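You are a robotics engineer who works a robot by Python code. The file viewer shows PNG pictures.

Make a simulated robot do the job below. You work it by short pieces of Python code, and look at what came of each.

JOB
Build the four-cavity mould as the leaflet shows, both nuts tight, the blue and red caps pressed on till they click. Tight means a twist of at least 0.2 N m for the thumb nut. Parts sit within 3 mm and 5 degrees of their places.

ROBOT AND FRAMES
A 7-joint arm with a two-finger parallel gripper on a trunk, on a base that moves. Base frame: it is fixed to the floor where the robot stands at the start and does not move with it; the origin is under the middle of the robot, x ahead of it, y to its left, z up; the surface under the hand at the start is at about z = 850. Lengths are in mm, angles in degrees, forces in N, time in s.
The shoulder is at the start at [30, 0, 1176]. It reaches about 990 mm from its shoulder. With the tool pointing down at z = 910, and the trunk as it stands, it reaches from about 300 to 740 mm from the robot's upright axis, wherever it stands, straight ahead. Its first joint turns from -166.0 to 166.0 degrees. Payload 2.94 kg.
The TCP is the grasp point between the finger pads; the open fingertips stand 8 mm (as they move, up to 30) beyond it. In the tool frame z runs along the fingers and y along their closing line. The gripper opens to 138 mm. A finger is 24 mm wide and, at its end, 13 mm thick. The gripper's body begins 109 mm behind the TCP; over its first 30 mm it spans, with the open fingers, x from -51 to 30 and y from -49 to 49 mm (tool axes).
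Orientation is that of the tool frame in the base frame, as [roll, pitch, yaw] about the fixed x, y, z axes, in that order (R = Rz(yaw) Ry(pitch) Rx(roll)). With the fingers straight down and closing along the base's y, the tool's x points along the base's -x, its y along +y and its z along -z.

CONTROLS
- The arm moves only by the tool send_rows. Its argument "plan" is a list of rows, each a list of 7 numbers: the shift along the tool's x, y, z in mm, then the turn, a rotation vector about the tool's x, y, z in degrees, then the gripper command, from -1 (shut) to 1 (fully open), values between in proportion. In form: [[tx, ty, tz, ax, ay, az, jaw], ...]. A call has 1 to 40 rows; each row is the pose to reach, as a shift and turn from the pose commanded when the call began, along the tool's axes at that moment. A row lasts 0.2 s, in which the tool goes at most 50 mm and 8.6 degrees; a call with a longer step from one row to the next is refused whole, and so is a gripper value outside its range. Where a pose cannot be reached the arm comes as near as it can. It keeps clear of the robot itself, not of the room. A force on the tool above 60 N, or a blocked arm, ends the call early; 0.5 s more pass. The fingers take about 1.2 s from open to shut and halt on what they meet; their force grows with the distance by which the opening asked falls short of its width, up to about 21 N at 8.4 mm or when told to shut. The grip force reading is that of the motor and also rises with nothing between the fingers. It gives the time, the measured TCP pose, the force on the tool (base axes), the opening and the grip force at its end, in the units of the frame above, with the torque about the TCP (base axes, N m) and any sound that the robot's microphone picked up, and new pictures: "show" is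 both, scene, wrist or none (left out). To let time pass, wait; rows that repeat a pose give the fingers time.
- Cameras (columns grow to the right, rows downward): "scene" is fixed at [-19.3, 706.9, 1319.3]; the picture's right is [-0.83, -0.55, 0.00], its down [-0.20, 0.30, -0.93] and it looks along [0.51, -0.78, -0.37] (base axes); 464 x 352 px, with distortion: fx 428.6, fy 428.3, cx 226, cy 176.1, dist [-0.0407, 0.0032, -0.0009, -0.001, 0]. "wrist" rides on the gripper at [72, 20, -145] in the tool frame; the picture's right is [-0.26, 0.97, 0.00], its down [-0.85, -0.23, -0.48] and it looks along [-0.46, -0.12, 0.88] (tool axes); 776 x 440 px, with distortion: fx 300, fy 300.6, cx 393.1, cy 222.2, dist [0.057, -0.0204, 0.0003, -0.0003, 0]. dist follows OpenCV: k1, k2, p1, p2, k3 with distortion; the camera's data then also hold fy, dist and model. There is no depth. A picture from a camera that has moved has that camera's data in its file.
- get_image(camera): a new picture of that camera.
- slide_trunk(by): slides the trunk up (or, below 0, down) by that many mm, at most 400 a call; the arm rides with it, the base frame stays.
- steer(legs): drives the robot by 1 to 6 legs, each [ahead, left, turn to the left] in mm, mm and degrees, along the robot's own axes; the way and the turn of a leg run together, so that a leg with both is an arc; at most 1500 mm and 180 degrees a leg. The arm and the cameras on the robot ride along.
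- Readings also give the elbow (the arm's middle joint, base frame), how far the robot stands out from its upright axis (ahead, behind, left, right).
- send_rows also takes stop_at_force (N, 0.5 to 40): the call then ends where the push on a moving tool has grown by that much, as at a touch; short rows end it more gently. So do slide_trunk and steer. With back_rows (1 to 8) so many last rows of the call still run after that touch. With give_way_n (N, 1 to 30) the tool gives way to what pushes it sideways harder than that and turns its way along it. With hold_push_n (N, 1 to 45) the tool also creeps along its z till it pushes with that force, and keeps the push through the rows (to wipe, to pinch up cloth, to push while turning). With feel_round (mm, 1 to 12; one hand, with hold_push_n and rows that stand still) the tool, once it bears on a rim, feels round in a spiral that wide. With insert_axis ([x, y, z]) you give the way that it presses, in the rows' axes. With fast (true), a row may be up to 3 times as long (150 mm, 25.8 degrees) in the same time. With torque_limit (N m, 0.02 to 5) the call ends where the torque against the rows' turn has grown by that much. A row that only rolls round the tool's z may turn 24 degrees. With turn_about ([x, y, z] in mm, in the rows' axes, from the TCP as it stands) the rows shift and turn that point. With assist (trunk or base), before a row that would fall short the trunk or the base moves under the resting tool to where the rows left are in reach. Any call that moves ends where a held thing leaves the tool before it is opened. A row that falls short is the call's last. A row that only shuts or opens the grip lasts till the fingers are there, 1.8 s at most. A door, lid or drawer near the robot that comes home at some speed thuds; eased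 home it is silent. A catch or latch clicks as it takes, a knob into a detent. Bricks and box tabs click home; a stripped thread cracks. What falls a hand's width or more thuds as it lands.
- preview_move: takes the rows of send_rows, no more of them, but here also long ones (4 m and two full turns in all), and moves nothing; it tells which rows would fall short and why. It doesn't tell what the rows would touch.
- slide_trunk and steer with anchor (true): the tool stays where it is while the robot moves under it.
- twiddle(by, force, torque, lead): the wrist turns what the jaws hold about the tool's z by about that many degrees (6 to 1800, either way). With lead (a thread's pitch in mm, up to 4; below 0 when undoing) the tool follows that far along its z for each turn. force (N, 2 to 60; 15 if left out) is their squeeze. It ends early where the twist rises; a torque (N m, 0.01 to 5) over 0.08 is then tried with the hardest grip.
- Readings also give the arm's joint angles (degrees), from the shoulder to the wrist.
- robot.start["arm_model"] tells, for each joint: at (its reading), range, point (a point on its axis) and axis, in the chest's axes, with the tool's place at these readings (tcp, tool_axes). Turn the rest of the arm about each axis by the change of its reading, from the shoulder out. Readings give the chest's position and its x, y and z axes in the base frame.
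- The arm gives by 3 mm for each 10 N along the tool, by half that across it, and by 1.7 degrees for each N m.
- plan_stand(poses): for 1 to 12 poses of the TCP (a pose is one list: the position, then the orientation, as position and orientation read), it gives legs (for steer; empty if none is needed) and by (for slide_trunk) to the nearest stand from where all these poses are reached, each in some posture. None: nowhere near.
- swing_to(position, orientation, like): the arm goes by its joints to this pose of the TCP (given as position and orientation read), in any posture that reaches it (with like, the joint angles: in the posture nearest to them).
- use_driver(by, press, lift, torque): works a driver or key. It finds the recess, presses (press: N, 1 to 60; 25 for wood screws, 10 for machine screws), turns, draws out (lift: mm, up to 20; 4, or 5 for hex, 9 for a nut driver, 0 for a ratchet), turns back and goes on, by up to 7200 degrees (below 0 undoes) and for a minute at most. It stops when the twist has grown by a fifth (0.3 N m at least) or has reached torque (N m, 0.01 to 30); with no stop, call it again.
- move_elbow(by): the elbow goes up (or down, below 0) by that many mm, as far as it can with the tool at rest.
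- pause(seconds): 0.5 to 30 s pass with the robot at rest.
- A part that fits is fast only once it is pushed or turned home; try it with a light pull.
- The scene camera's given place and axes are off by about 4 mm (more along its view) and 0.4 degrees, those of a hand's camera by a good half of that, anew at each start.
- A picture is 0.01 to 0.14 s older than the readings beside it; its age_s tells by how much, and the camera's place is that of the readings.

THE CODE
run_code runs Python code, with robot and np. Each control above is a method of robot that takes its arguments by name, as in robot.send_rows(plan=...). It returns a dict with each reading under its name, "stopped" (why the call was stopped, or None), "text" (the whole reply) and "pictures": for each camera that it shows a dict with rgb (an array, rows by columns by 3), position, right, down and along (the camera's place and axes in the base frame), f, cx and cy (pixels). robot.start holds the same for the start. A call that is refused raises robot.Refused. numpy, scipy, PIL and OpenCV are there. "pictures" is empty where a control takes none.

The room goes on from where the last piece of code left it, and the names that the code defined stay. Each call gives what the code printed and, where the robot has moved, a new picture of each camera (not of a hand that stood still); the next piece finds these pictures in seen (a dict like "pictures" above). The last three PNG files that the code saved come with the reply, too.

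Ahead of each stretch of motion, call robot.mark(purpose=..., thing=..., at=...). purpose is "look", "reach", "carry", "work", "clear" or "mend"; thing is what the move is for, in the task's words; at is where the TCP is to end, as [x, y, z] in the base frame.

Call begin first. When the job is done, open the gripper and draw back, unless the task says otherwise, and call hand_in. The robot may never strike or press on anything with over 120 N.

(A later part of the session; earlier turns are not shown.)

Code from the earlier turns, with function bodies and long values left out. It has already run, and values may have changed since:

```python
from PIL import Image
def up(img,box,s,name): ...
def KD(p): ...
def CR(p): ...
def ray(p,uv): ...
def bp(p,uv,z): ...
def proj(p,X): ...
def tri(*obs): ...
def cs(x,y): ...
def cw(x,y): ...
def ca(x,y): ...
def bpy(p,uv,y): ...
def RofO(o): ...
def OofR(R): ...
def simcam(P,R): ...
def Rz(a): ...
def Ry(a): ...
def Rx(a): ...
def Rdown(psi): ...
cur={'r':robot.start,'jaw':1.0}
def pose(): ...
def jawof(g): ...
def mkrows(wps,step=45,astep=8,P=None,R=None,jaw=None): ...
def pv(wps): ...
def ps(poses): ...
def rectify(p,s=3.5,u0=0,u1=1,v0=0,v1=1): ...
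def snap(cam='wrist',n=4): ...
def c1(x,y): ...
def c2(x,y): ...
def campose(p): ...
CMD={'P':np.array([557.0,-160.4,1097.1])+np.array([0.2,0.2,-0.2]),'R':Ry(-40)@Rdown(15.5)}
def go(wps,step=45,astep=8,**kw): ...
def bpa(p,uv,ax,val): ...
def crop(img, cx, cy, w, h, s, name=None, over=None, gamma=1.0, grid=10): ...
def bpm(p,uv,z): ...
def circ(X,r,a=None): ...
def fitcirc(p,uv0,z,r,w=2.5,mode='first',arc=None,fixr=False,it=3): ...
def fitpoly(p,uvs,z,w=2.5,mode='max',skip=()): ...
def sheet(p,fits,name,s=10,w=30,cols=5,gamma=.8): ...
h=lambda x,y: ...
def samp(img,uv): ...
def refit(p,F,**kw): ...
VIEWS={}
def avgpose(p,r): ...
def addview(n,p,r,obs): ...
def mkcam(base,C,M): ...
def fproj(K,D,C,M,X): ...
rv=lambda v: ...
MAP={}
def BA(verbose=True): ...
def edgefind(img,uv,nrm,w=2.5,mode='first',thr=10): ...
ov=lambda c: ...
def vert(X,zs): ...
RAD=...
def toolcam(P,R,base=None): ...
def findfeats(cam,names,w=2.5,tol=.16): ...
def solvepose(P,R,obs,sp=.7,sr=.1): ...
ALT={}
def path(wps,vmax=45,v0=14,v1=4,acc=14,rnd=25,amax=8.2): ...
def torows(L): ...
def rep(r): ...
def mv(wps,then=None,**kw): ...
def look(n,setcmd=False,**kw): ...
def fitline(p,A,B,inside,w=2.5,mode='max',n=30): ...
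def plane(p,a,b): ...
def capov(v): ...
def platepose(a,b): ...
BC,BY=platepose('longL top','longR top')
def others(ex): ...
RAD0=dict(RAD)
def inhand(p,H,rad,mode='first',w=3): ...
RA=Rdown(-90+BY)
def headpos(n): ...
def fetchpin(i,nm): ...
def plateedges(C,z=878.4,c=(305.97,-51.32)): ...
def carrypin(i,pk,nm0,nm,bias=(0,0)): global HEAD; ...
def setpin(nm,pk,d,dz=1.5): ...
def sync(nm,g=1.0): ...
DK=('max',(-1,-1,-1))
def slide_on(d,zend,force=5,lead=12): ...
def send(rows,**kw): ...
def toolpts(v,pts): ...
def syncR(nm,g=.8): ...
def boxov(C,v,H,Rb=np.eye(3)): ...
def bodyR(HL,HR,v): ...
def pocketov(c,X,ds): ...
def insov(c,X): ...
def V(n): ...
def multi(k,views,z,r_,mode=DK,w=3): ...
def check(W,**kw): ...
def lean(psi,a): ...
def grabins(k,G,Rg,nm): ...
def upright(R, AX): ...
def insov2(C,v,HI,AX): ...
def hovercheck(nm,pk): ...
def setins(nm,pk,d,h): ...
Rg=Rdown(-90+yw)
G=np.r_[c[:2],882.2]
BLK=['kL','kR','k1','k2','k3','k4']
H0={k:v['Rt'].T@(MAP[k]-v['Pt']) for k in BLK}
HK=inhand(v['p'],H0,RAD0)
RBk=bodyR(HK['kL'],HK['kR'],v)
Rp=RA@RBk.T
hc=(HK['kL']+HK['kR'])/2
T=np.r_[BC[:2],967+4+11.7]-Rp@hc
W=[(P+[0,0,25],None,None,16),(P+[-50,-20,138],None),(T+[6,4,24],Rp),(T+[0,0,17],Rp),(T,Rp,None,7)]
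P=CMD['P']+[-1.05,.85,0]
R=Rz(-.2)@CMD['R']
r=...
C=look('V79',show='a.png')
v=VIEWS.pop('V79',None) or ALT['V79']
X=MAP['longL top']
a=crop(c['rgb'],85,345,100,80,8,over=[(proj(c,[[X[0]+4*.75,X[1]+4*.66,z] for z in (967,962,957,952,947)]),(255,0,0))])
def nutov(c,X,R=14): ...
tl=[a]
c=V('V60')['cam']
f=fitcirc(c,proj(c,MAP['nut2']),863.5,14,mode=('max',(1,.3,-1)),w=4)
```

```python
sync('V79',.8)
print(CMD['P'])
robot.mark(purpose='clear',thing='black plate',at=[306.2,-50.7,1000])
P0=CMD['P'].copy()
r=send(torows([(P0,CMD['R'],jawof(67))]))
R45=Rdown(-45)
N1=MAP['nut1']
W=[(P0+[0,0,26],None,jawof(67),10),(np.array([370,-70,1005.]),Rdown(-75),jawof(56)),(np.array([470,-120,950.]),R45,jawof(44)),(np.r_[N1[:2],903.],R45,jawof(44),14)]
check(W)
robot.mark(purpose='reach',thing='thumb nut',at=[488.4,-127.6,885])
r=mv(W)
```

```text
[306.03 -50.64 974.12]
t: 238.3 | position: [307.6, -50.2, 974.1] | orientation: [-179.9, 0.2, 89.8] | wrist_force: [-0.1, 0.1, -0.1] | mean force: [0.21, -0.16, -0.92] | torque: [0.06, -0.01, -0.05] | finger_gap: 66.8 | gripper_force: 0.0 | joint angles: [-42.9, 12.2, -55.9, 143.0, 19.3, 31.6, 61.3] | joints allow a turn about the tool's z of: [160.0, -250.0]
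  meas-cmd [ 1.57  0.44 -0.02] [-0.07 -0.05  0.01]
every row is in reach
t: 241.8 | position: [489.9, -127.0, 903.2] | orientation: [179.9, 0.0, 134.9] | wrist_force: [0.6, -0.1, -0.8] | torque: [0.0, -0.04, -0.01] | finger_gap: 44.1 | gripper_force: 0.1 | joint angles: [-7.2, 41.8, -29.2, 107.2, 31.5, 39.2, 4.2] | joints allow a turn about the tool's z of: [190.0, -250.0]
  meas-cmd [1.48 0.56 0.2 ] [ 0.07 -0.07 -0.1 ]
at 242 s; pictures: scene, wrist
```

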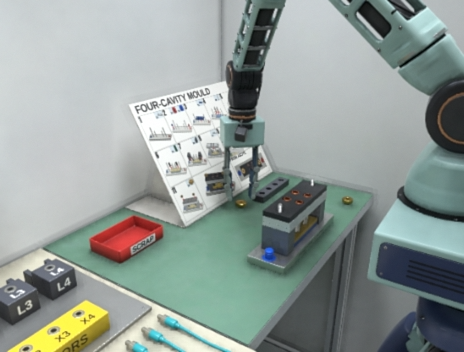

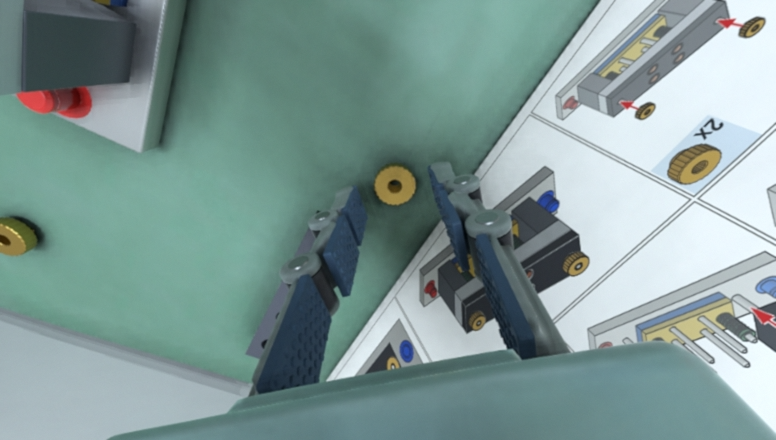

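```python
p,_=snap('wrist',6)
P,R=pose()
c=toolcam(P,R,p)
uv=proj(c,MAP['nut1']); print(uv)
f=fitcirc(c,uv,863.5,4.9,w=3,mode=DK); print(f['X'],f['r'],f['res'], 'rel',f['X']-P)
f2=fitcirc(c,uv,863.5,13,w=3,arc=(100,260)); print(f2['X'],f2['r'],f2['res'])
crop(p['rgb'],395,186,100,80,8,'a.png',over=[(f['M'],(255,0,0)),(f2['M'],(0,0,255))])
print(CMD['P'],P)
```

```text
[393.13 186.59]
[ 488.94 -126.89  863.5 ] 4.872013646069928 0.09922371928912718 rel [ -0.96   0.11 -39.7 ]
[ 489.02 -126.63  863.5 ] 13.093115294804393 0.16836054884908486
[ 488.42 -127.56  903.  ] [ 489.9 -127.   903.2]
at 242 s; pictures: a.png
```

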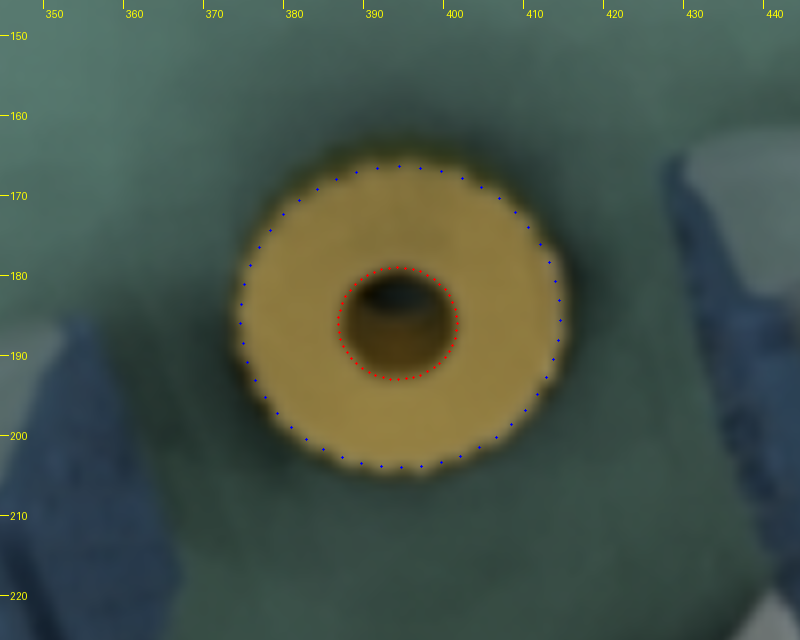

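```python
G=np.r_[CMD['P'][:2]+[-0.9,0.25],884.2]
robot.mark(purpose='reach',thing='thumb nut',at=[488.4,-127.6,884.3])
r=mv([(G,None,jawof(38),7)],vmax=7,then=[-1])
p,_=snap('wrist',6)
h=inhand(p,{'n':np.array([0,0,20.8])},{'n':4.87},mode=DK)
crop(p['rgb'],395,215,160,120,6,'a.png')
```

```text
t: 243.2 | position: [488.9, -126.2, 884.4] | orientation: [179.8, 0.3, 135.0] | wrist_force: [-0.8, 0.6, 1.1] | torque: [0.02, 0.0, 0.01] | finger_gap: 26.7 | gripper_force: 20.3 | joint angles: [-6.3, 43.7, -27.7, 107.5, 32.7, 36.5, 3.3] | joints allow a turn about the tool's z of: [190.0, -250.0]
  meas-cmd [1.38 1.11 0.2 ] [-0.07 -0.35  0.  ]
   n [ 0.06  0.35 20.8 ] d [0.06 0.35 0.  ] r 4.87 e 0.10
at 243 s; pictures: scene, wrist, a.png
```

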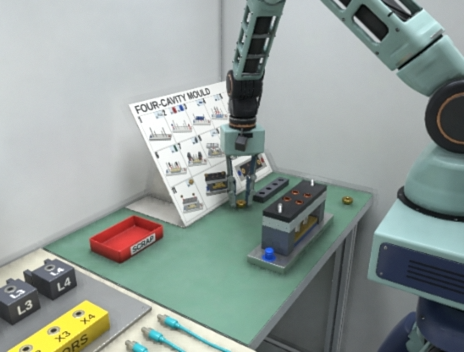

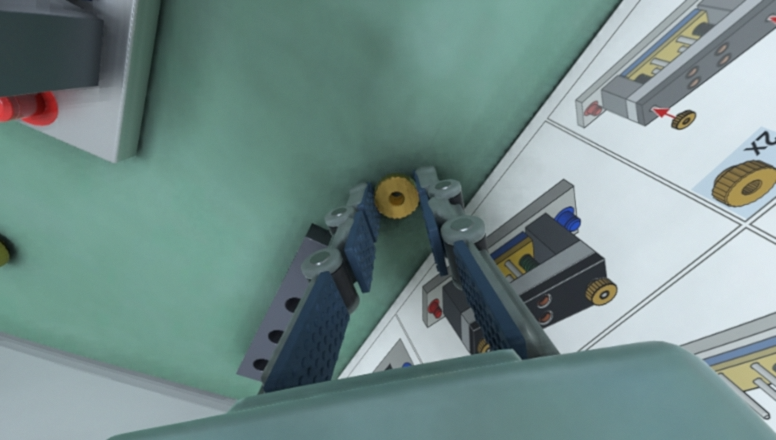

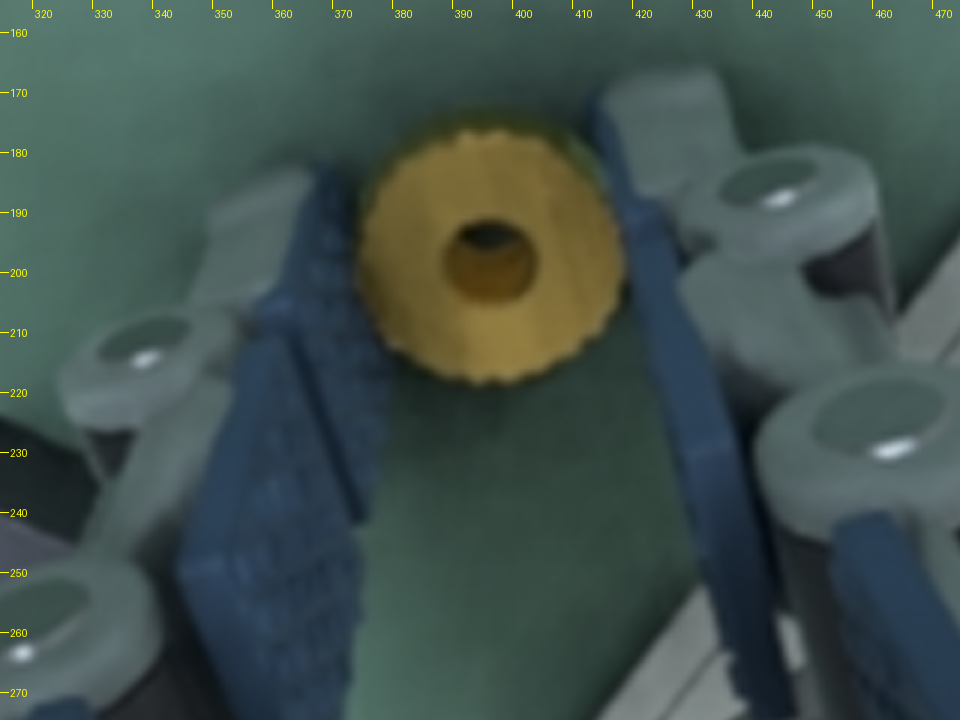

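```python
RAD.pop('nut1',None)
PL=MAP['longL top'].copy(); PR=MAP['longR top'].copy()
P0=CMD['P'].copy()
W=[(P0+[0,0,30],None,None,12),(np.array([440,-80,1000.]),None,None),(np.array([350,0,1042.]),None,None),(np.r_[PL[:2],1031.],None,None,12)]
check(W)
robot.mark(purpose='carry',thing='thumb nut',at=[306.5,27.7,1000])
r=mv(W)
C=look('V80',show='b.png')
v=VIEWS.pop('V80',None) or ALT['V80']; ALT['V80']=v
h=inhand(v['p'],{'n':np.array([0,0,20.8])},{'n':4.87},mode=DK)
crop(v['p']['rgb'],380,200,260,200,4,'a.png',over=[(proj(C,circ(PL,3)),(255,0,0))])
```

```text
every row is in reach
t: 246.5 | position: [306.7, 27.5, 1030.0] | orientation: [179.9, 0.2, 135.0] | wrist_force: [0.8, 0.4, -0.2] | torque: [-0.02, -0.02, 0.01] | finger_gap: 26.7 | gripper_force: 20.9 | joint angles: [-45.6, -2.8, -39.2, 140.7, -2.8, 41.3, 53.5] | joints allow a turn about the tool's z of: [120.0, -290.0]
  meas-cmd [ 0.2  -0.21 -1.  ] [-0.07 -0.21  0.  ]
V80 feats ['nut2'] | corr [ 0.21 -0.13  0.17 -0.03 -0.01  0.03] rms 0.12
   real [ 307.41   26.6  1030.45] [179.94   0.2  135.03] real-cmd [ 0.91 -1.11 -0.55] [-0.1  -0.18  0.03]
   n [ 0.07  0.2  20.8 ] d [0.07 0.2  0.  ] r 4.96 e 0.14
at 247 s; pictures: scene, wrist, b.png, a.png
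```

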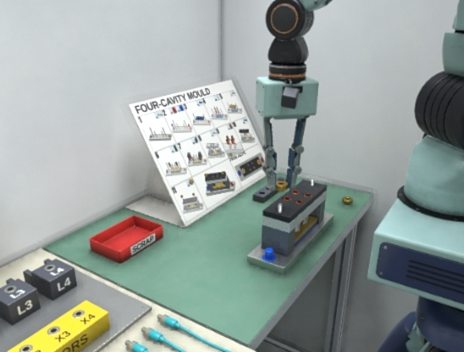

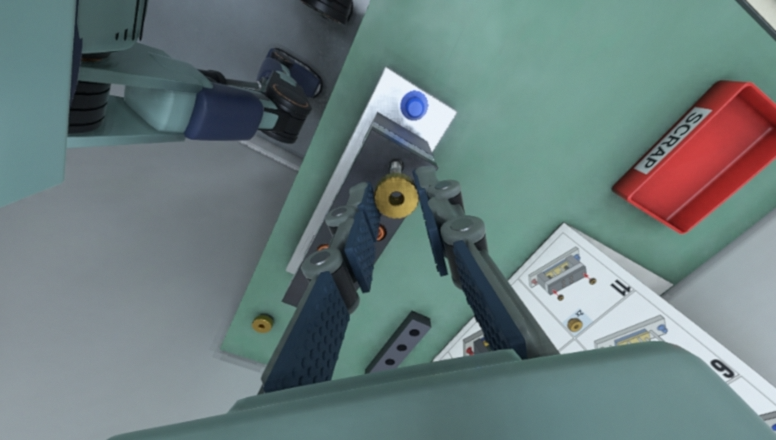

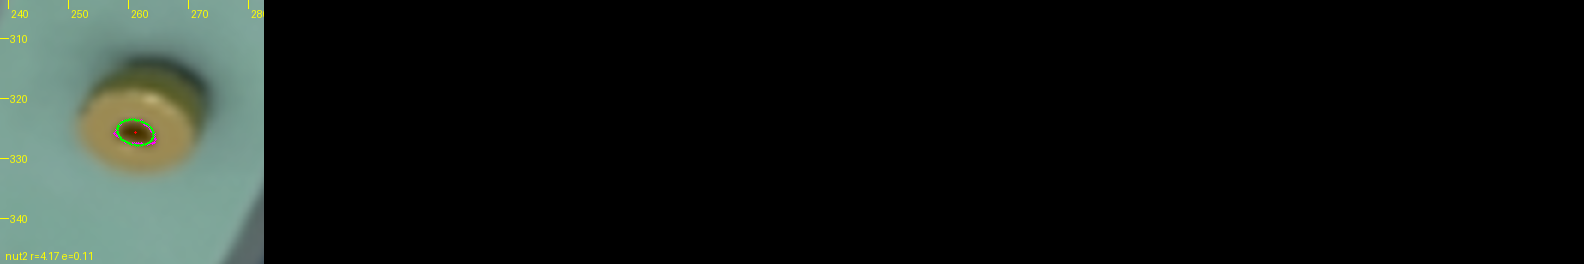

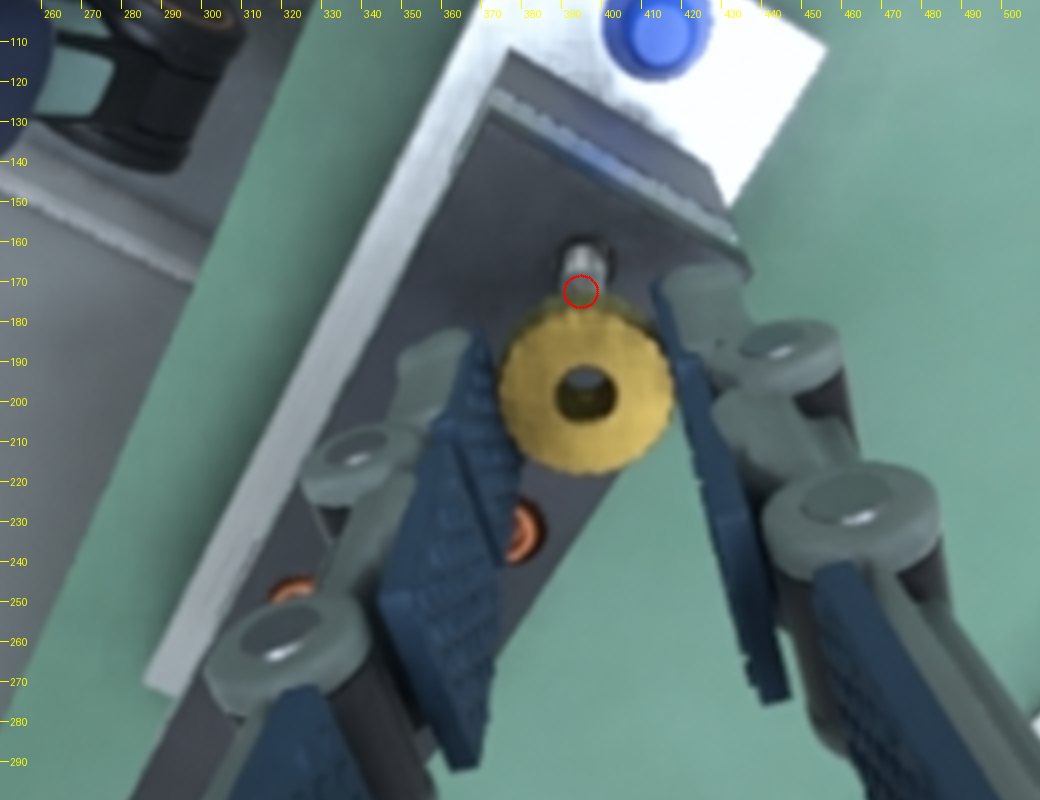

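```python
print([k for k in MAP])
p=v['p']
Hh=np.r_[PL[:2],952.2]
f=fitcirc(C,proj(C,Hh),952.2,5.5,w=2.5,arc=(-110,110)); print('hole',f['X'],f['r'],f['res'])
cap=np.array([306.3,64.4,884])
f2=fitcirc(C,proj(C,cap),884,7,w=3); print('cap',f2['X'],f2['r'],f2['res'])
crop(p['rgb'],395,168,44,36,22,'a.png',over=[(proj(C,circ(PL,3)),(255,0,0)),(f['M'],(0,255,0)),(proj(C,circ(PL-[0,0,2],4)),(255,0,255)),(proj(C,circ(Hh,4)),(0,0,255))],gamma=.7)
crop(p['rgb'],395,168,44,36,22,'c.png',gamma=.7)
crop(p['rgb'],413,106,50,44,16,'b.png',over=[(f2['M'],(255,0,0))])
```

```text
['bL', 'bR', 'b1', 'b2', 'b3', 'b4', 'kL', 'gL', 'gR', 'yL', 'yR', 'y1', 'y2', 'y3', 'y4', 'blkR', 'nut2', 'blue stud', 'longL top', 'longR top', 'shortL top', 'shortR top', 'spring1', 'spring2', 'bushA', 'bluecap', 'baseFL', 'baseBL', 'baseFR', 'red stud', 'nut1', 'bushB', 'bushC', 'pin1', 'pin4', 'kR', 'k1', 'k2', 'k4', 'g3', 'blkL', 'bushD', 'redcap', 'bk1', 'bk2', 'k3', 'g1', 'g2', 'g4', 'bdisc', 'rdisc', 'shortR foot', 'longR foot', 'baseBR', 'pin2', 'pin3', 'pbL', 'pbR', 'pb1', 'pb2', 'pb3', 'pb4', 'qpb1', 'qpb2', 'qpb3', 'qpb4', 'pgL', 'pgR', 'pg1', 'pg2', 'pg3', 'pg4', 'insB', 'insA', 'insD', 'insC']
hole [307.46  27.64 952.2 ] 3.617841613964369 0.24483532269243855
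cap [308.78  66.7  884.  ] 8.818203334507274 0.41878488156298055
at 247 s; pictures: a.png, c.png, b.png
```

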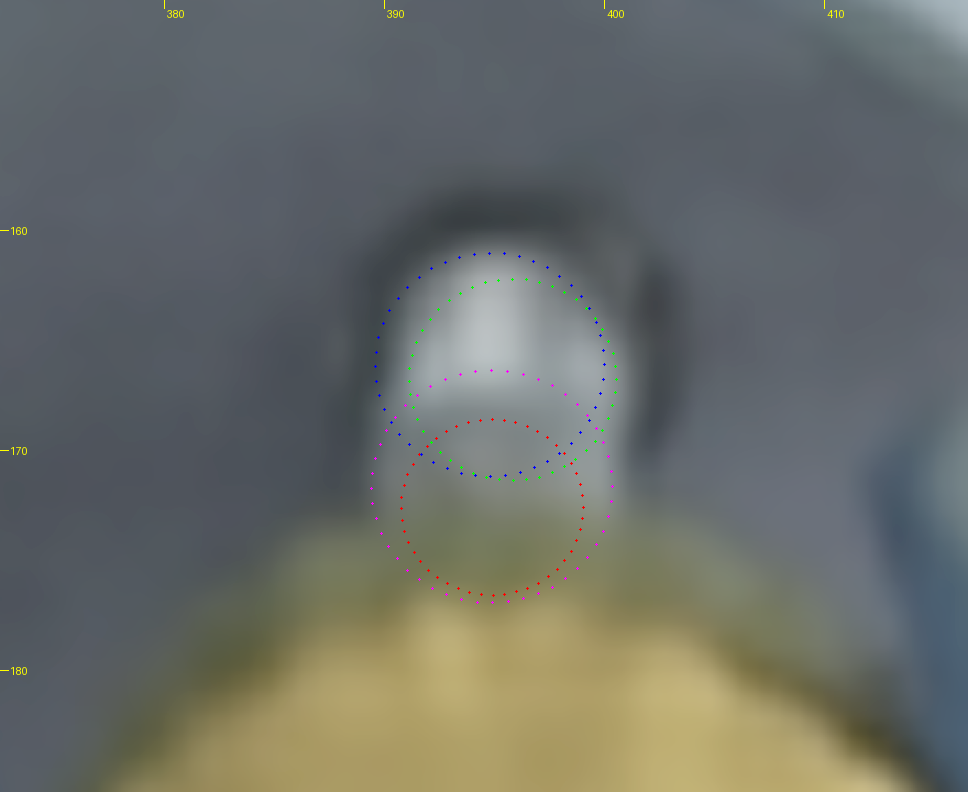

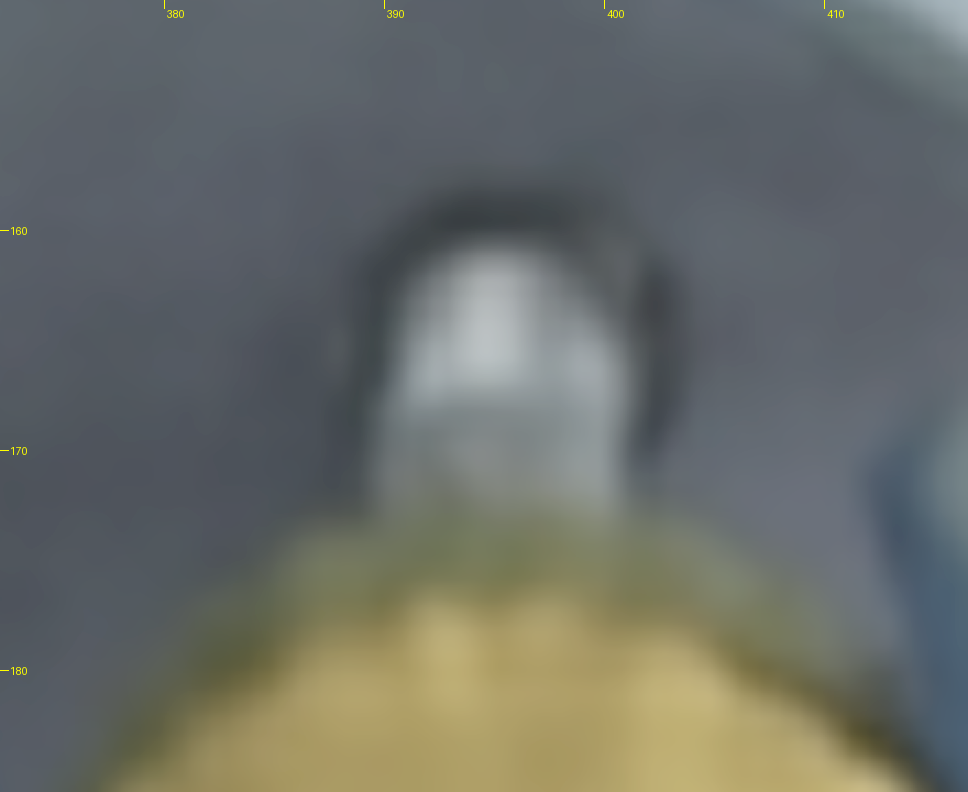

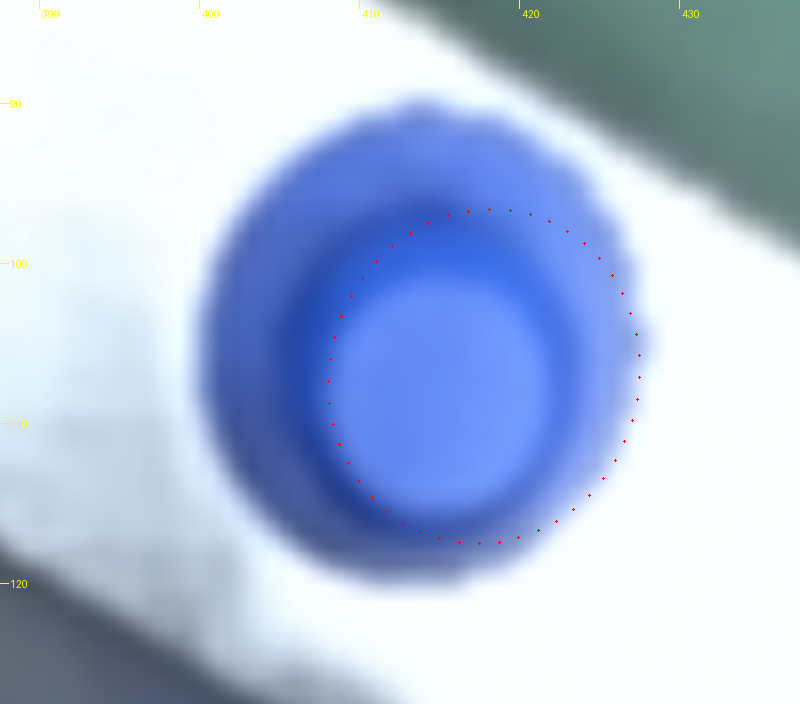

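```python
print('post',bp(C,np.array([395.35,172.0]),967))
f2=fitcirc(C,proj(C,MAP['bdisc']),MAP['bdisc'][2],13.6,w=3); print('bdisc',f2['X'],f2['r'],f2['res'],MAP['bdisc'])
print('cap top',bp(C,np.array([415.0,108.3]),884))
nb=v['Pt']+v['Rt']@np.array([0.07,0.2,34]); print('nut bottom',nb)
RAD['bdisc']=13.6
C2=look('V80b'); v2=VIEWS.pop('V80b',None) or ALT['V80b']; ALT['V80b']=v2
print('post',bp(C2,np.array([395.35,172.0]),967),'nut bottom',v2['Pt']+v2['Rt']@np.array([0.07,0.2,34]))
```

```text
post [306.56  28.25 967.  ]
bdisc [306.74  64.84 867.63] 13.395227626889927 0.14860880323977532 [306.45  64.44 867.63]
cap top [307.03  64.7  884.  ]
nut bottom [307.61  26.73 996.45]
V80b feats ['nut2', 'bdisc'] | corr [ 0.03 -0.42 -0.03 -0.02 -0.    0.06] rms 0.18
   real [ 307.23   26.31 1030.25] [179.95   0.19 135.07] real-cmd [ 0.73 -1.39 -0.75] [-0.09 -0.17  0.07]
post [306.33  28.03 967.  ] nut bottom [307.42  26.45 996.25]
at 247 s; pictures: none, as the robot has not moved
```

```python
P0=CMD['P'].copy(); Q=P0+[-1.05,1.5,0]
robot.mark(purpose='carry',thing='thumb nut',at=[306.5,27.7,999])
r=mv([(Q+[0,0,-8],None,None,5),(Q+[0,0,-25],None,None,5),(Q+[0,0,-40],None,None,1.5)],vmax=5,v0=3,rnd=0,stop_at_force=4)
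C=look('V81'); v=VIEWS.pop('V81',None) or ALT['V81']; ALT['V81']=v
h=inhand(v['p'],{'n':np.array([0,0,20.8])},{'n':4.87},mode=DK)
crop(v['p']['rgb'],395,198,100,80,9,'a.png',over=[(proj(C,circ(PL,3)),(255,0,0))],gamma=.7)
```

```text
t: 249.3 | position: [307.1, 28.0, 1001.6] | orientation: [180.0, 0.0, 134.9] | wrist_force: [-0.2, -0.5, -1.0] | torque: [0.01, 0.01, 0.02] | finger_gap: 26.7 | gripper_force: 21.0 | joint angles: [-44.7, 2.9, -39.3, 142.4, 3.0, 35.4, 48.0] | joints allow a turn about the tool's z of: [190.0, -220.0] | stopped in row 11: the force on the tool changed by as much as was asked; the commanded pose now lies on the row's line, as far along as the tool got
  meas-cmd [ 1.65 -1.21 -0.  ] [ 0.  -0.  -0.1]
V81 feats ['nut2', 'bdisc'] | corr [ 0.26  0.55  0.04  0.   -0.01  0.1 ] rms 0.28
   real [ 306.83   28.15 1001.56] [-179.96    0.01  135.02] real-cmd [ 1.38 -1.05 -0.04] [-0.04  0.02  0.02]
   n [ 0.08  0.17 20.8 ] d [0.08 0.17 0.  ] r 4.97 e 0.15
at 249 s; pictures: scene, wrist, a.png
```

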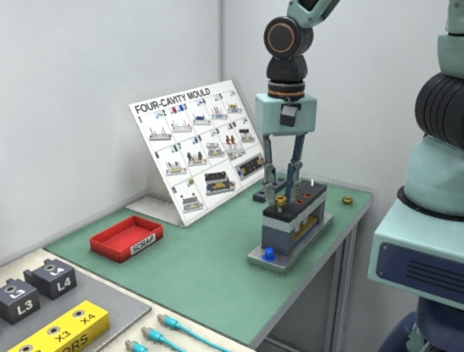

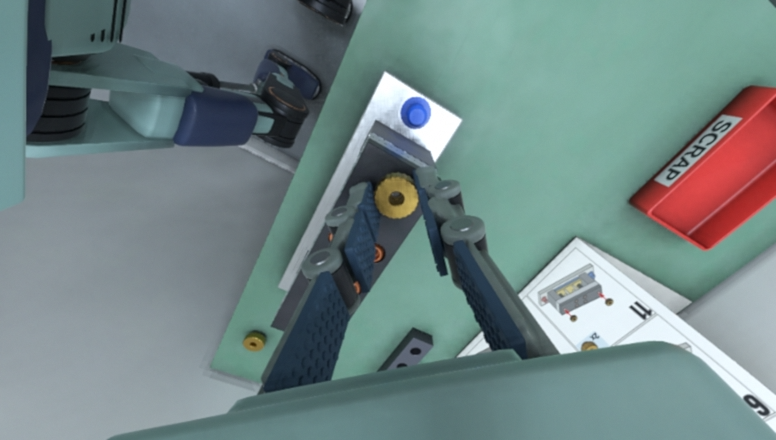

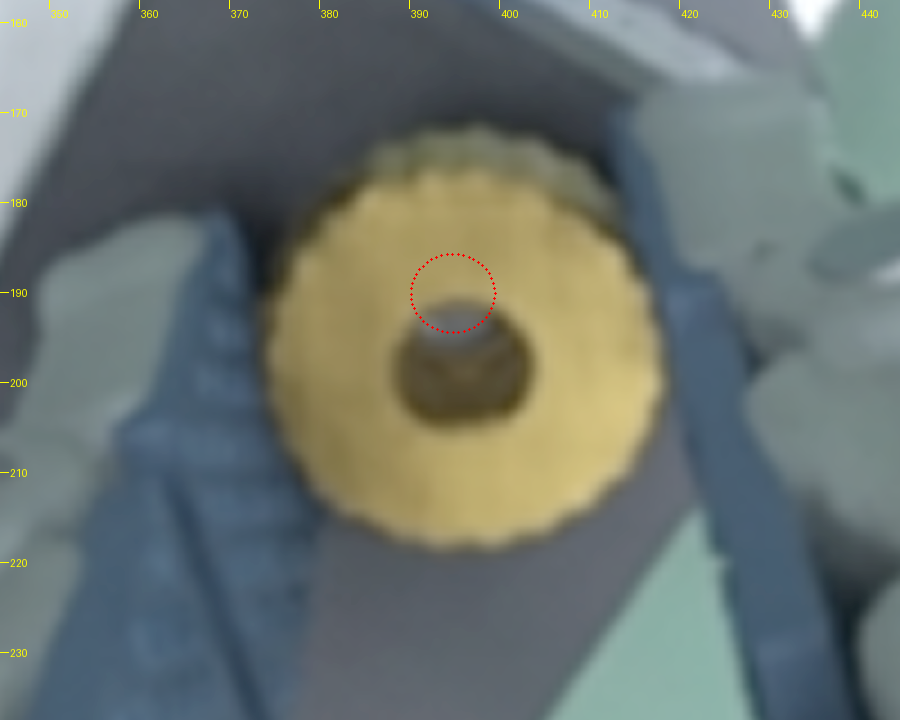

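```python
Rc=CMD['R']; d=Rc.T@np.array([-0.45,-0.3,-0.6])
angs=[0,6,18,34,52,70,88,104,114,118]
rows=[[d[0],d[1],d[2]+1.25*a/360,0,0,a,-1] for a in angs]
print(robot.preview_move(plan=rows)['text'])
robot.mark(purpose='work',thing='thumb nut',at=[306.5,27.7,986])
r=rep(robot.send_rows(plan=rows,hold_push_n=5,torque_limit=0.25))
C=look('V82'); v=VIEWS.pop('V82',None) or ALT['V82']; ALT['V82']=v
h=inhand(v['p'],{'n':np.array([0,0,20.8])},{'n':4.87},mode=DK)
crop(v['p']['rgb'],395,198,100,80,9,'a.png',over=[(proj(C,circ(PL,3)),(255,0,0))],gamma=.7)
```

```text
every row is in reach
t: 251.8 | position: [307.2, 26.6, 991.7] | orientation: [179.7, 0.0, 16.8] | wrist_force: [-0.5, -5.1, 3.7] | torque: [-0.03, 0.06, 0.01] | finger_gap: 26.7 | gripper_force: 20.8 | joint angles: [-49.9, 5.3, -45.0, 142.8, 6.2, 33.7, 163.1] | joints allow a turn about the tool's z of: [10.0, -340.0]
V82 feats ['nut2', 'longL top', 'longR top', 'bdisc'] | corr [-0.65  0.47 -0.31 -0.    0.09  0.03] rms 0.37
   real [306.37  27.91 991.86] [179.72   0.14  16.8 ] real-cmd [ 0.91 -1.29 -9.74] [  -0.25   -0.28 -118.2 ]
   n [ 0.32  0.24 20.8 ] d [0.32 0.24 0.  ] r 5.11 e 0.16
at 252 s; pictures: scene, wrist, a.png
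```

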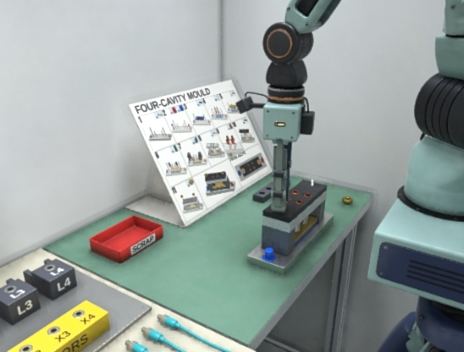

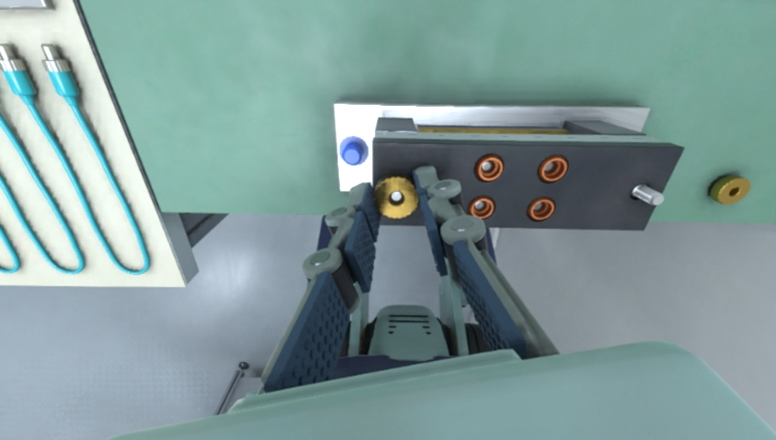

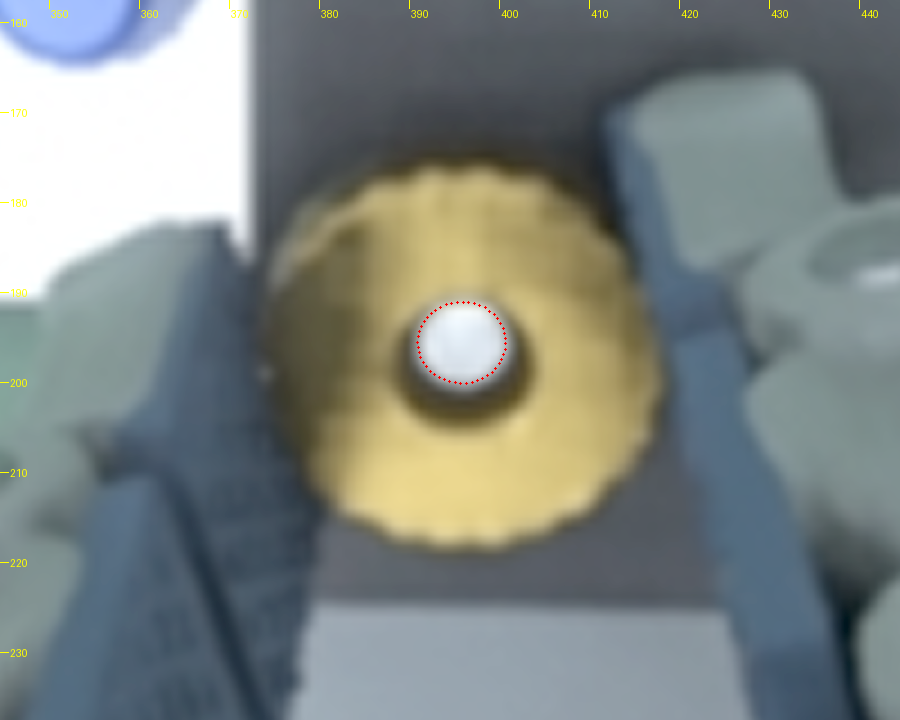

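```python
def rawrows(rows,**kw):
    r=rep(robot.send_rows(plan=rows,**kw)); cur['jaw']=rows[-1][6]; CMD['P'],CMD['R']=pose(); return r
def lk(n,**kw):
    C=look(n,**kw); v=VIEWS.pop(n,None) or ALT[n]; ALT[n]=v; return C,v
P,Rc=pose(); d=Rc.T@np.array([0.0,-0.5,1.3]); j=jawof(35)
angs=[0,-10,-30,-54,-78,-102,-120,-132,-136]
rows=[[d[0]*min(1,i/2),d[1]*min(1,i/2),d[2]*min(1,i/2),0,0,a,j] for i,a in enumerate(angs)]
r=rawrows(rows)
C,v=lk('V83',names=['nut2','bdisc','longR top','longL top'])
nz=970.9
f=fitcirc(C,proj(C,np.r_[PL[:2],nz]),nz,13.1,w=3,arc=(110,250)); print('nut rim',f['X'],f['r'],f['res'])
crop(v['p']['rgb'],395,198,100,80,9,'a.png',over=[(proj(C,circ(PL,3)),(255,0,0)),(proj(C,circ(np.r_[PL[:2],nz],13.1)),(0,0,255)),(proj(C,circ(np.r_[PL[:2],nz],4.9)),(0,0,255))],gamma=.7)
```

```text
t: 254.7 | position: [305.7, 28.8, 992.6] | orientation: [-180.0, 0.2, 153.1] | wrist_force: [0.4, 1.0, 0.1] | torque: [0.0, -0.01, -0.02] | finger_gap: 35.1 | gripper_force: 0.0 | joint angles: [-35.3, 4.0, -29.8, 143.1, 3.5, 33.3, 29.6] | joints allow a turn about the tool's z of: [210.0, -200.0]
V83 feats ['nut2', 'bdisc', 'longR top', 'longL top'] | corr [-0.19  0.18 -0.48 -0.12 -0.02  0.06] rms 0.68
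   real [305.92  29.23 991.74] [-179.92    0.23  153.14] real-cmd [ 0.22  0.43 -0.86] [-0.08  0.01  0.04]
nut rim [306.63  27.82 970.9 ] 13.135891879894773 0.07660204273496873
at 255 s; pictures: scene, wrist, a.png
```

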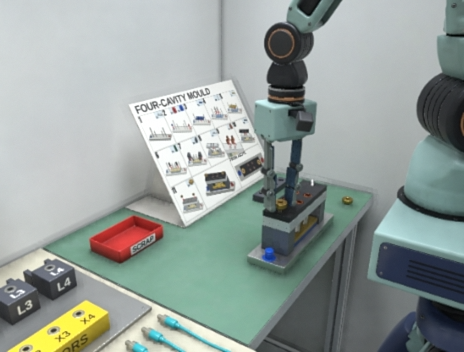

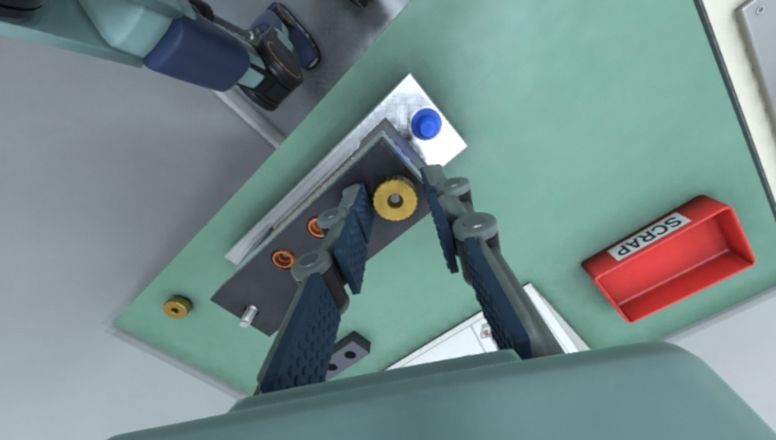

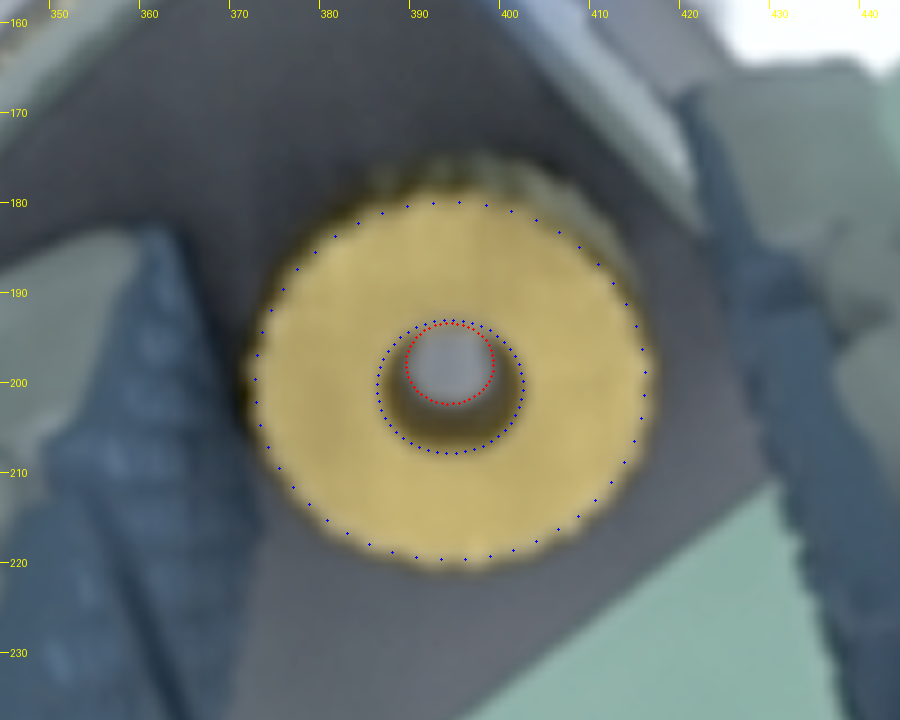

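```python
P,Rc=pose(); d=Rc.T@np.array([0.55,-1.4,0])
robot.mark(purpose='work',thing='thumb nut',at=[306.5,27.7,986.5])
r=rawrows([[d[0],d[1],d[2],0,0,0,jawof(30)]])
r=robot.twiddle(by=720,lead=1.25,torque=0.3,force=15); rep(r); CMD['P'],CMD['R']=pose()
C,v=lk('V84',names=['nut2','bdisc','longR top','longL top'])
def nutz(C,v,Pp,z0,name='a.png'):
    # height of the nut's top from the parallax between its rim and the post's axis
    best=None
    f=fitcirc(C,proj(C,np.r_[Pp[:2],z0]),z0,13.1,w=3,arc=(110,250),fixr=True)
    g=fitcirc(C,proj(C,Pp),Pp[2],3.0,w=2)
    c=np.array(C['position']); u=(f['X']-c); 
    t=np.dot(g['X'][:2]-c[:2],u[:2])/np.dot(u[:2],u[:2]); X=c+t*u
    print('rim',f['X'],'post',g['X'],'r %.2f'%g['r'],'nut top z',X[2].round(2))
    uv=proj(C,Pp)
    crop(v['p']['rgb'],uv[0],uv[1],100,80,9,name,over=[(g['M'],(255,0,0)),(f['M'],(0,0,255))],gamma=.7)
    return X[2]
nutz(C,v,PL,968.5)
```

```text
t: 255.3 | position: [306.4, 28.8, 992.3] | orientation: [-180.0, 0.2, 153.1] | wrist_force: [-0.2, 0.4, -0.2] | torque: [0.02, -0.01, -0.01] | finger_gap: 30.3 | gripper_force: 0.1 | joint angles: [-35.2, 3.9, -29.9, 143.2, 3.4, 33.3, 29.4] | joints allow a turn about the tool's z of: [210.0, -200.0]
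t: 294.5 | position: [308.7, 27.4, 990.1] | orientation: [-179.5, 0.0, -26.9] | wrist_force: [0.2, 0.1, 0.4] | mean force: [0.12, 0.07, -0.09] | torque: [-0.01, 0.0, 0.01] | finger_gap: 40.8 | gripper_force: 0.0 | joint angles: [-81.9, 24.8, -84.9, 143.2, 39.9, 41.6, 172.6] | fingers rolled: 720.0 | strokes: 5
V84 feats ['longL top'] | corr [-0.82 -0.18  0.21 -0.    0.01  0.  ] rms 0.15
   real [307.12  27.23 989.57] [-179.54   -0.01  -26.94] real-cmd [-1.58 -0.17 -0.53] [-0.04  0.01 -0.04]
rim [306.59  27.85 968.5 ] post [306.53  27.71 967.04] r 2.80 nut top z 968.61
at 295 s; pictures: scene, wrist, a.png
```

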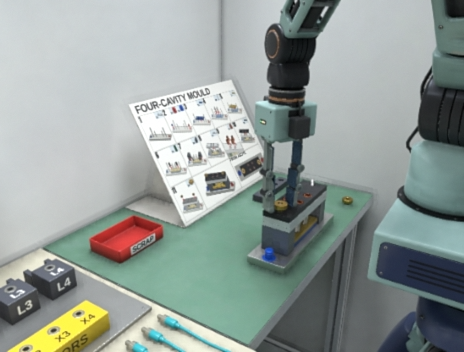

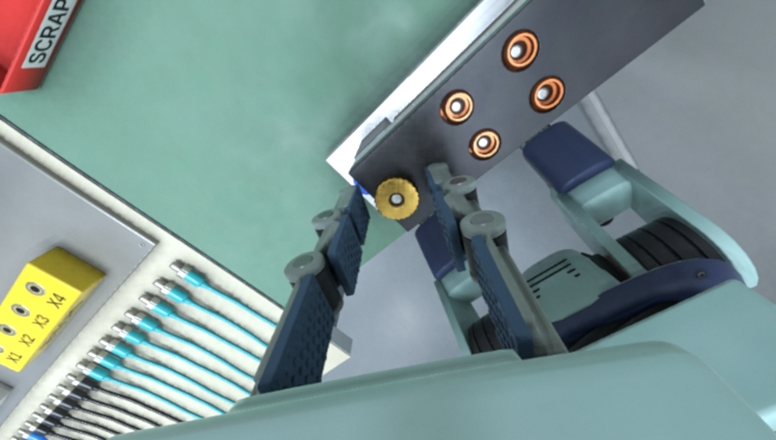

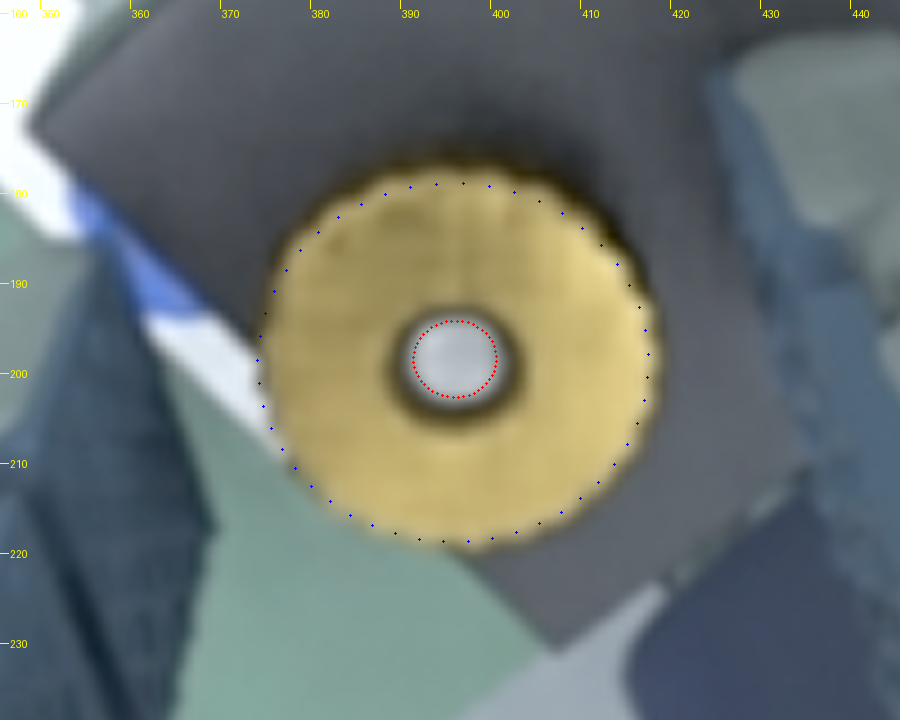

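```python
j=jawof(36)
angs=[-10,-32,-56,-80,-104,-128,-152,-176,-196,-207,-210]
rows=[[0,0,0,0,0,a,j] for a in angs]
print(robot.preview_move(plan=rows)['text'])
r=rawrows(rows)
print(r['text'])
C,v=lk('V85',names=['nut2','bdisc','longR top','longL top'])
nutz(C,v,PL,968.5)
```

```text
every row is in reach
t: 297.1 | position: [305.3, 26.5, 990.7] | orientation: [179.2, 0.3, -177.0] | wrist_force: [0.6, 0.7, -0.5] | torque: [-0.02, 0.01, 0.01] | finger_gap: 35.8 | gripper_force: 0.0 | joint angles: [-48.4, 5.3, -44.8, 143.2, 8.4, 33.0, -6.3] | joints allow a turn about the tool's z of: [240.0, -170.0]
t: 297.1
position: [305.3, 26.5, 990.7]
orientation: [179.2, 0.3, -177.0]
wrist_force: [0.6, 0.7, -0.5]
torque: [-0.02, 0.01, 0.01]
finger_gap: 35.8
gripper_force: 0.0
joint angles: [-48.4, 5.3, -44.8, 143.2, 8.4, 33.0, -6.3]
elbow: [83.5, 27.8, 1538.0]
joints allow a turn about the tool's z of: [240.0, -170.0]
trunk travel left (down, up): [-401.0, 53.0]
robot x, y, heading: [4.3, 1.1, 0.2]
stands out: [359.0, 283.0, 283.0, 283.0]
chest position: [0.1, -0.2, 1179.5]
chest axes: [[1.0, 0.0, 0.0002], [0.0, 1.0, 0.0001], [-0.0002, -0.0001, 1.0]]
V85 feats ['bdisc', 'longR top', 'longL top'] | corr [ 0.51  0.14 -0.47 -0.05 -0.01  0.05] rms 0.29
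   real [307.15  26.56 990.1 ] [ 179.22    0.29 -176.98] real-cmd [ 1.85  0.06 -0.6 ] [-0.02  0.01  0.02]
rim [306.72  27.72 968.5 ] post [305.66  27.47 967.04] r 3.73 nut top z 970.8
at 297 s; pictures: scene, wrist, a.png
```

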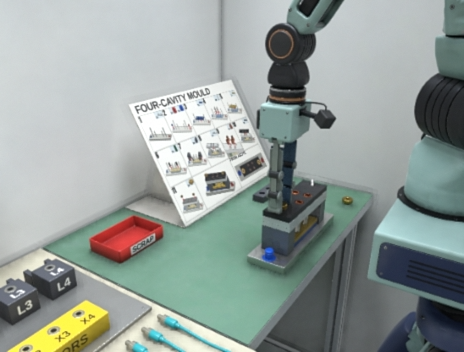

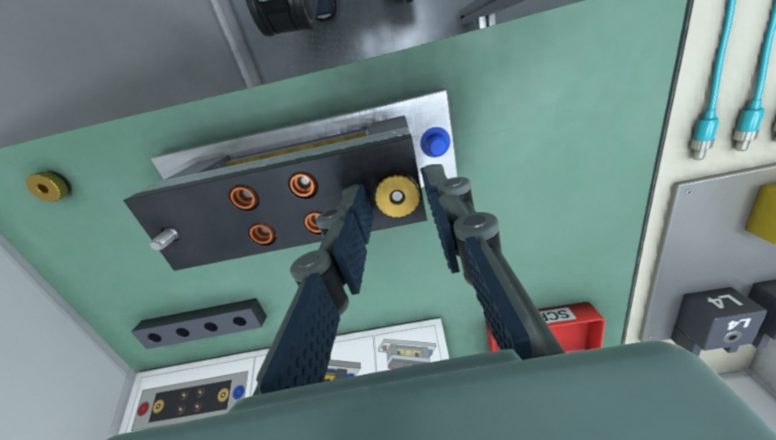

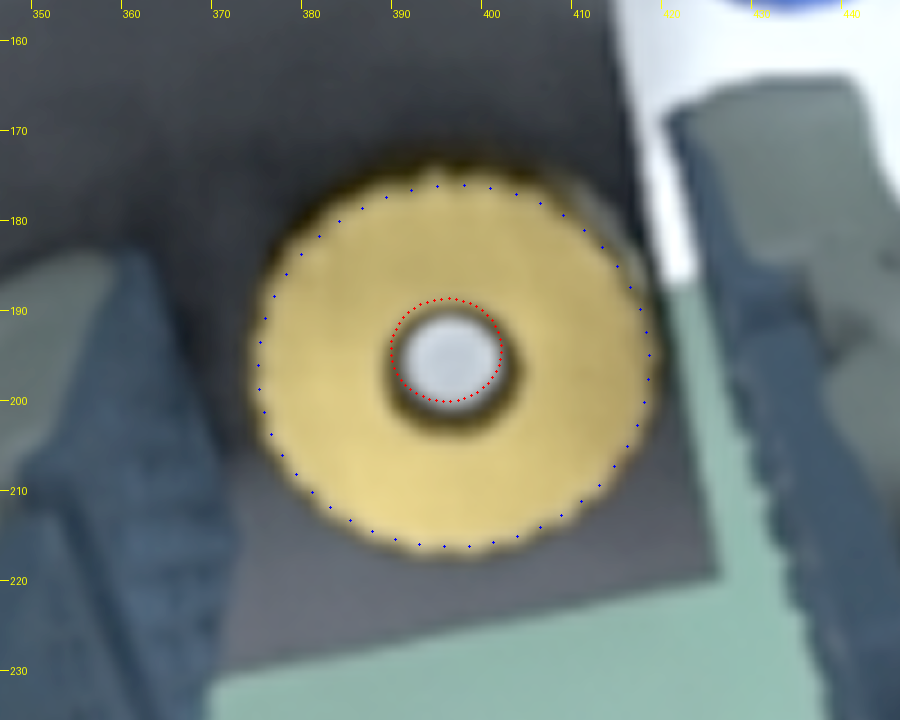

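```python
CMD['P'],CMD['R']=v['Pt'].copy(),v['Rt'].copy()
robot.mark(purpose='work',thing='thumb nut',at=[306.5,27.7,986.5])
r=send(torows([(np.array([306.55,27.8,989.8]),Rdown(3),jawof(30))]))
r=robot.twiddle(by=1260,lead=1.25,torque=0.3,force=15); rep(r); CMD['P'],CMD['R']=pose()
C,v=lk('V86',names=['nut2','bdisc','longR top','longL top'])
nutz(C,v,PL,965.5)
```

```text
t: 297.9 | position: [308.5, 27.4, 990.5] | orientation: [-180.0, 0.1, -176.9] | wrist_force: [-0.2, 0.7, 0.8] | torque: [0.0, -0.03, 0.03] | finger_gap: 29.7 | gripper_force: 0.1 | joint angles: [-49.2, 5.6, -44.6, 142.9, 7.3, 33.3, -4.5] | joints allow a turn about the tool's z of: [230.0, -170.0]
  meas-cmd [ 1.95 -0.4   0.7 ] [ 0.01 -0.1   0.1 ]
t: 346.0 | position: [307.2, 28.4, 986.9] | orientation: [180.0, 0.0, 13.3] | wrist_force: [-0.8, 0.4, 0.1] | mean force: [0.35, 0.26, -0.02] | torque: [0.01, 0.0, -0.01] | finger_gap: 40.3 | gripper_force: 0.2 | joint angles: [-80.5, 21.8, -81.6, 143.2, 35.4, 39.1, 137.3] | fingers rolled: 725.0 | strokes: 6 | stopped: the twist at the wrist rose to the torque asked for
V86 feats ['nut2', 'longR top', 'longL top'] | corr [-0.57 -0.33 -0.28 -0.03  0.06  0.  ] rms 0.48
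   real [306.27  27.81 986.87] [179.92   0.04  13.31] real-cmd [-0.93 -0.59 -0.03] [-0.09  0.03  0.01]
rim [306.27  27.69 965.5 ] post [306.56  27.74 967.04] r 2.85 nut top z 966.16
at 346 s; pictures: scene, wrist, a.png
```

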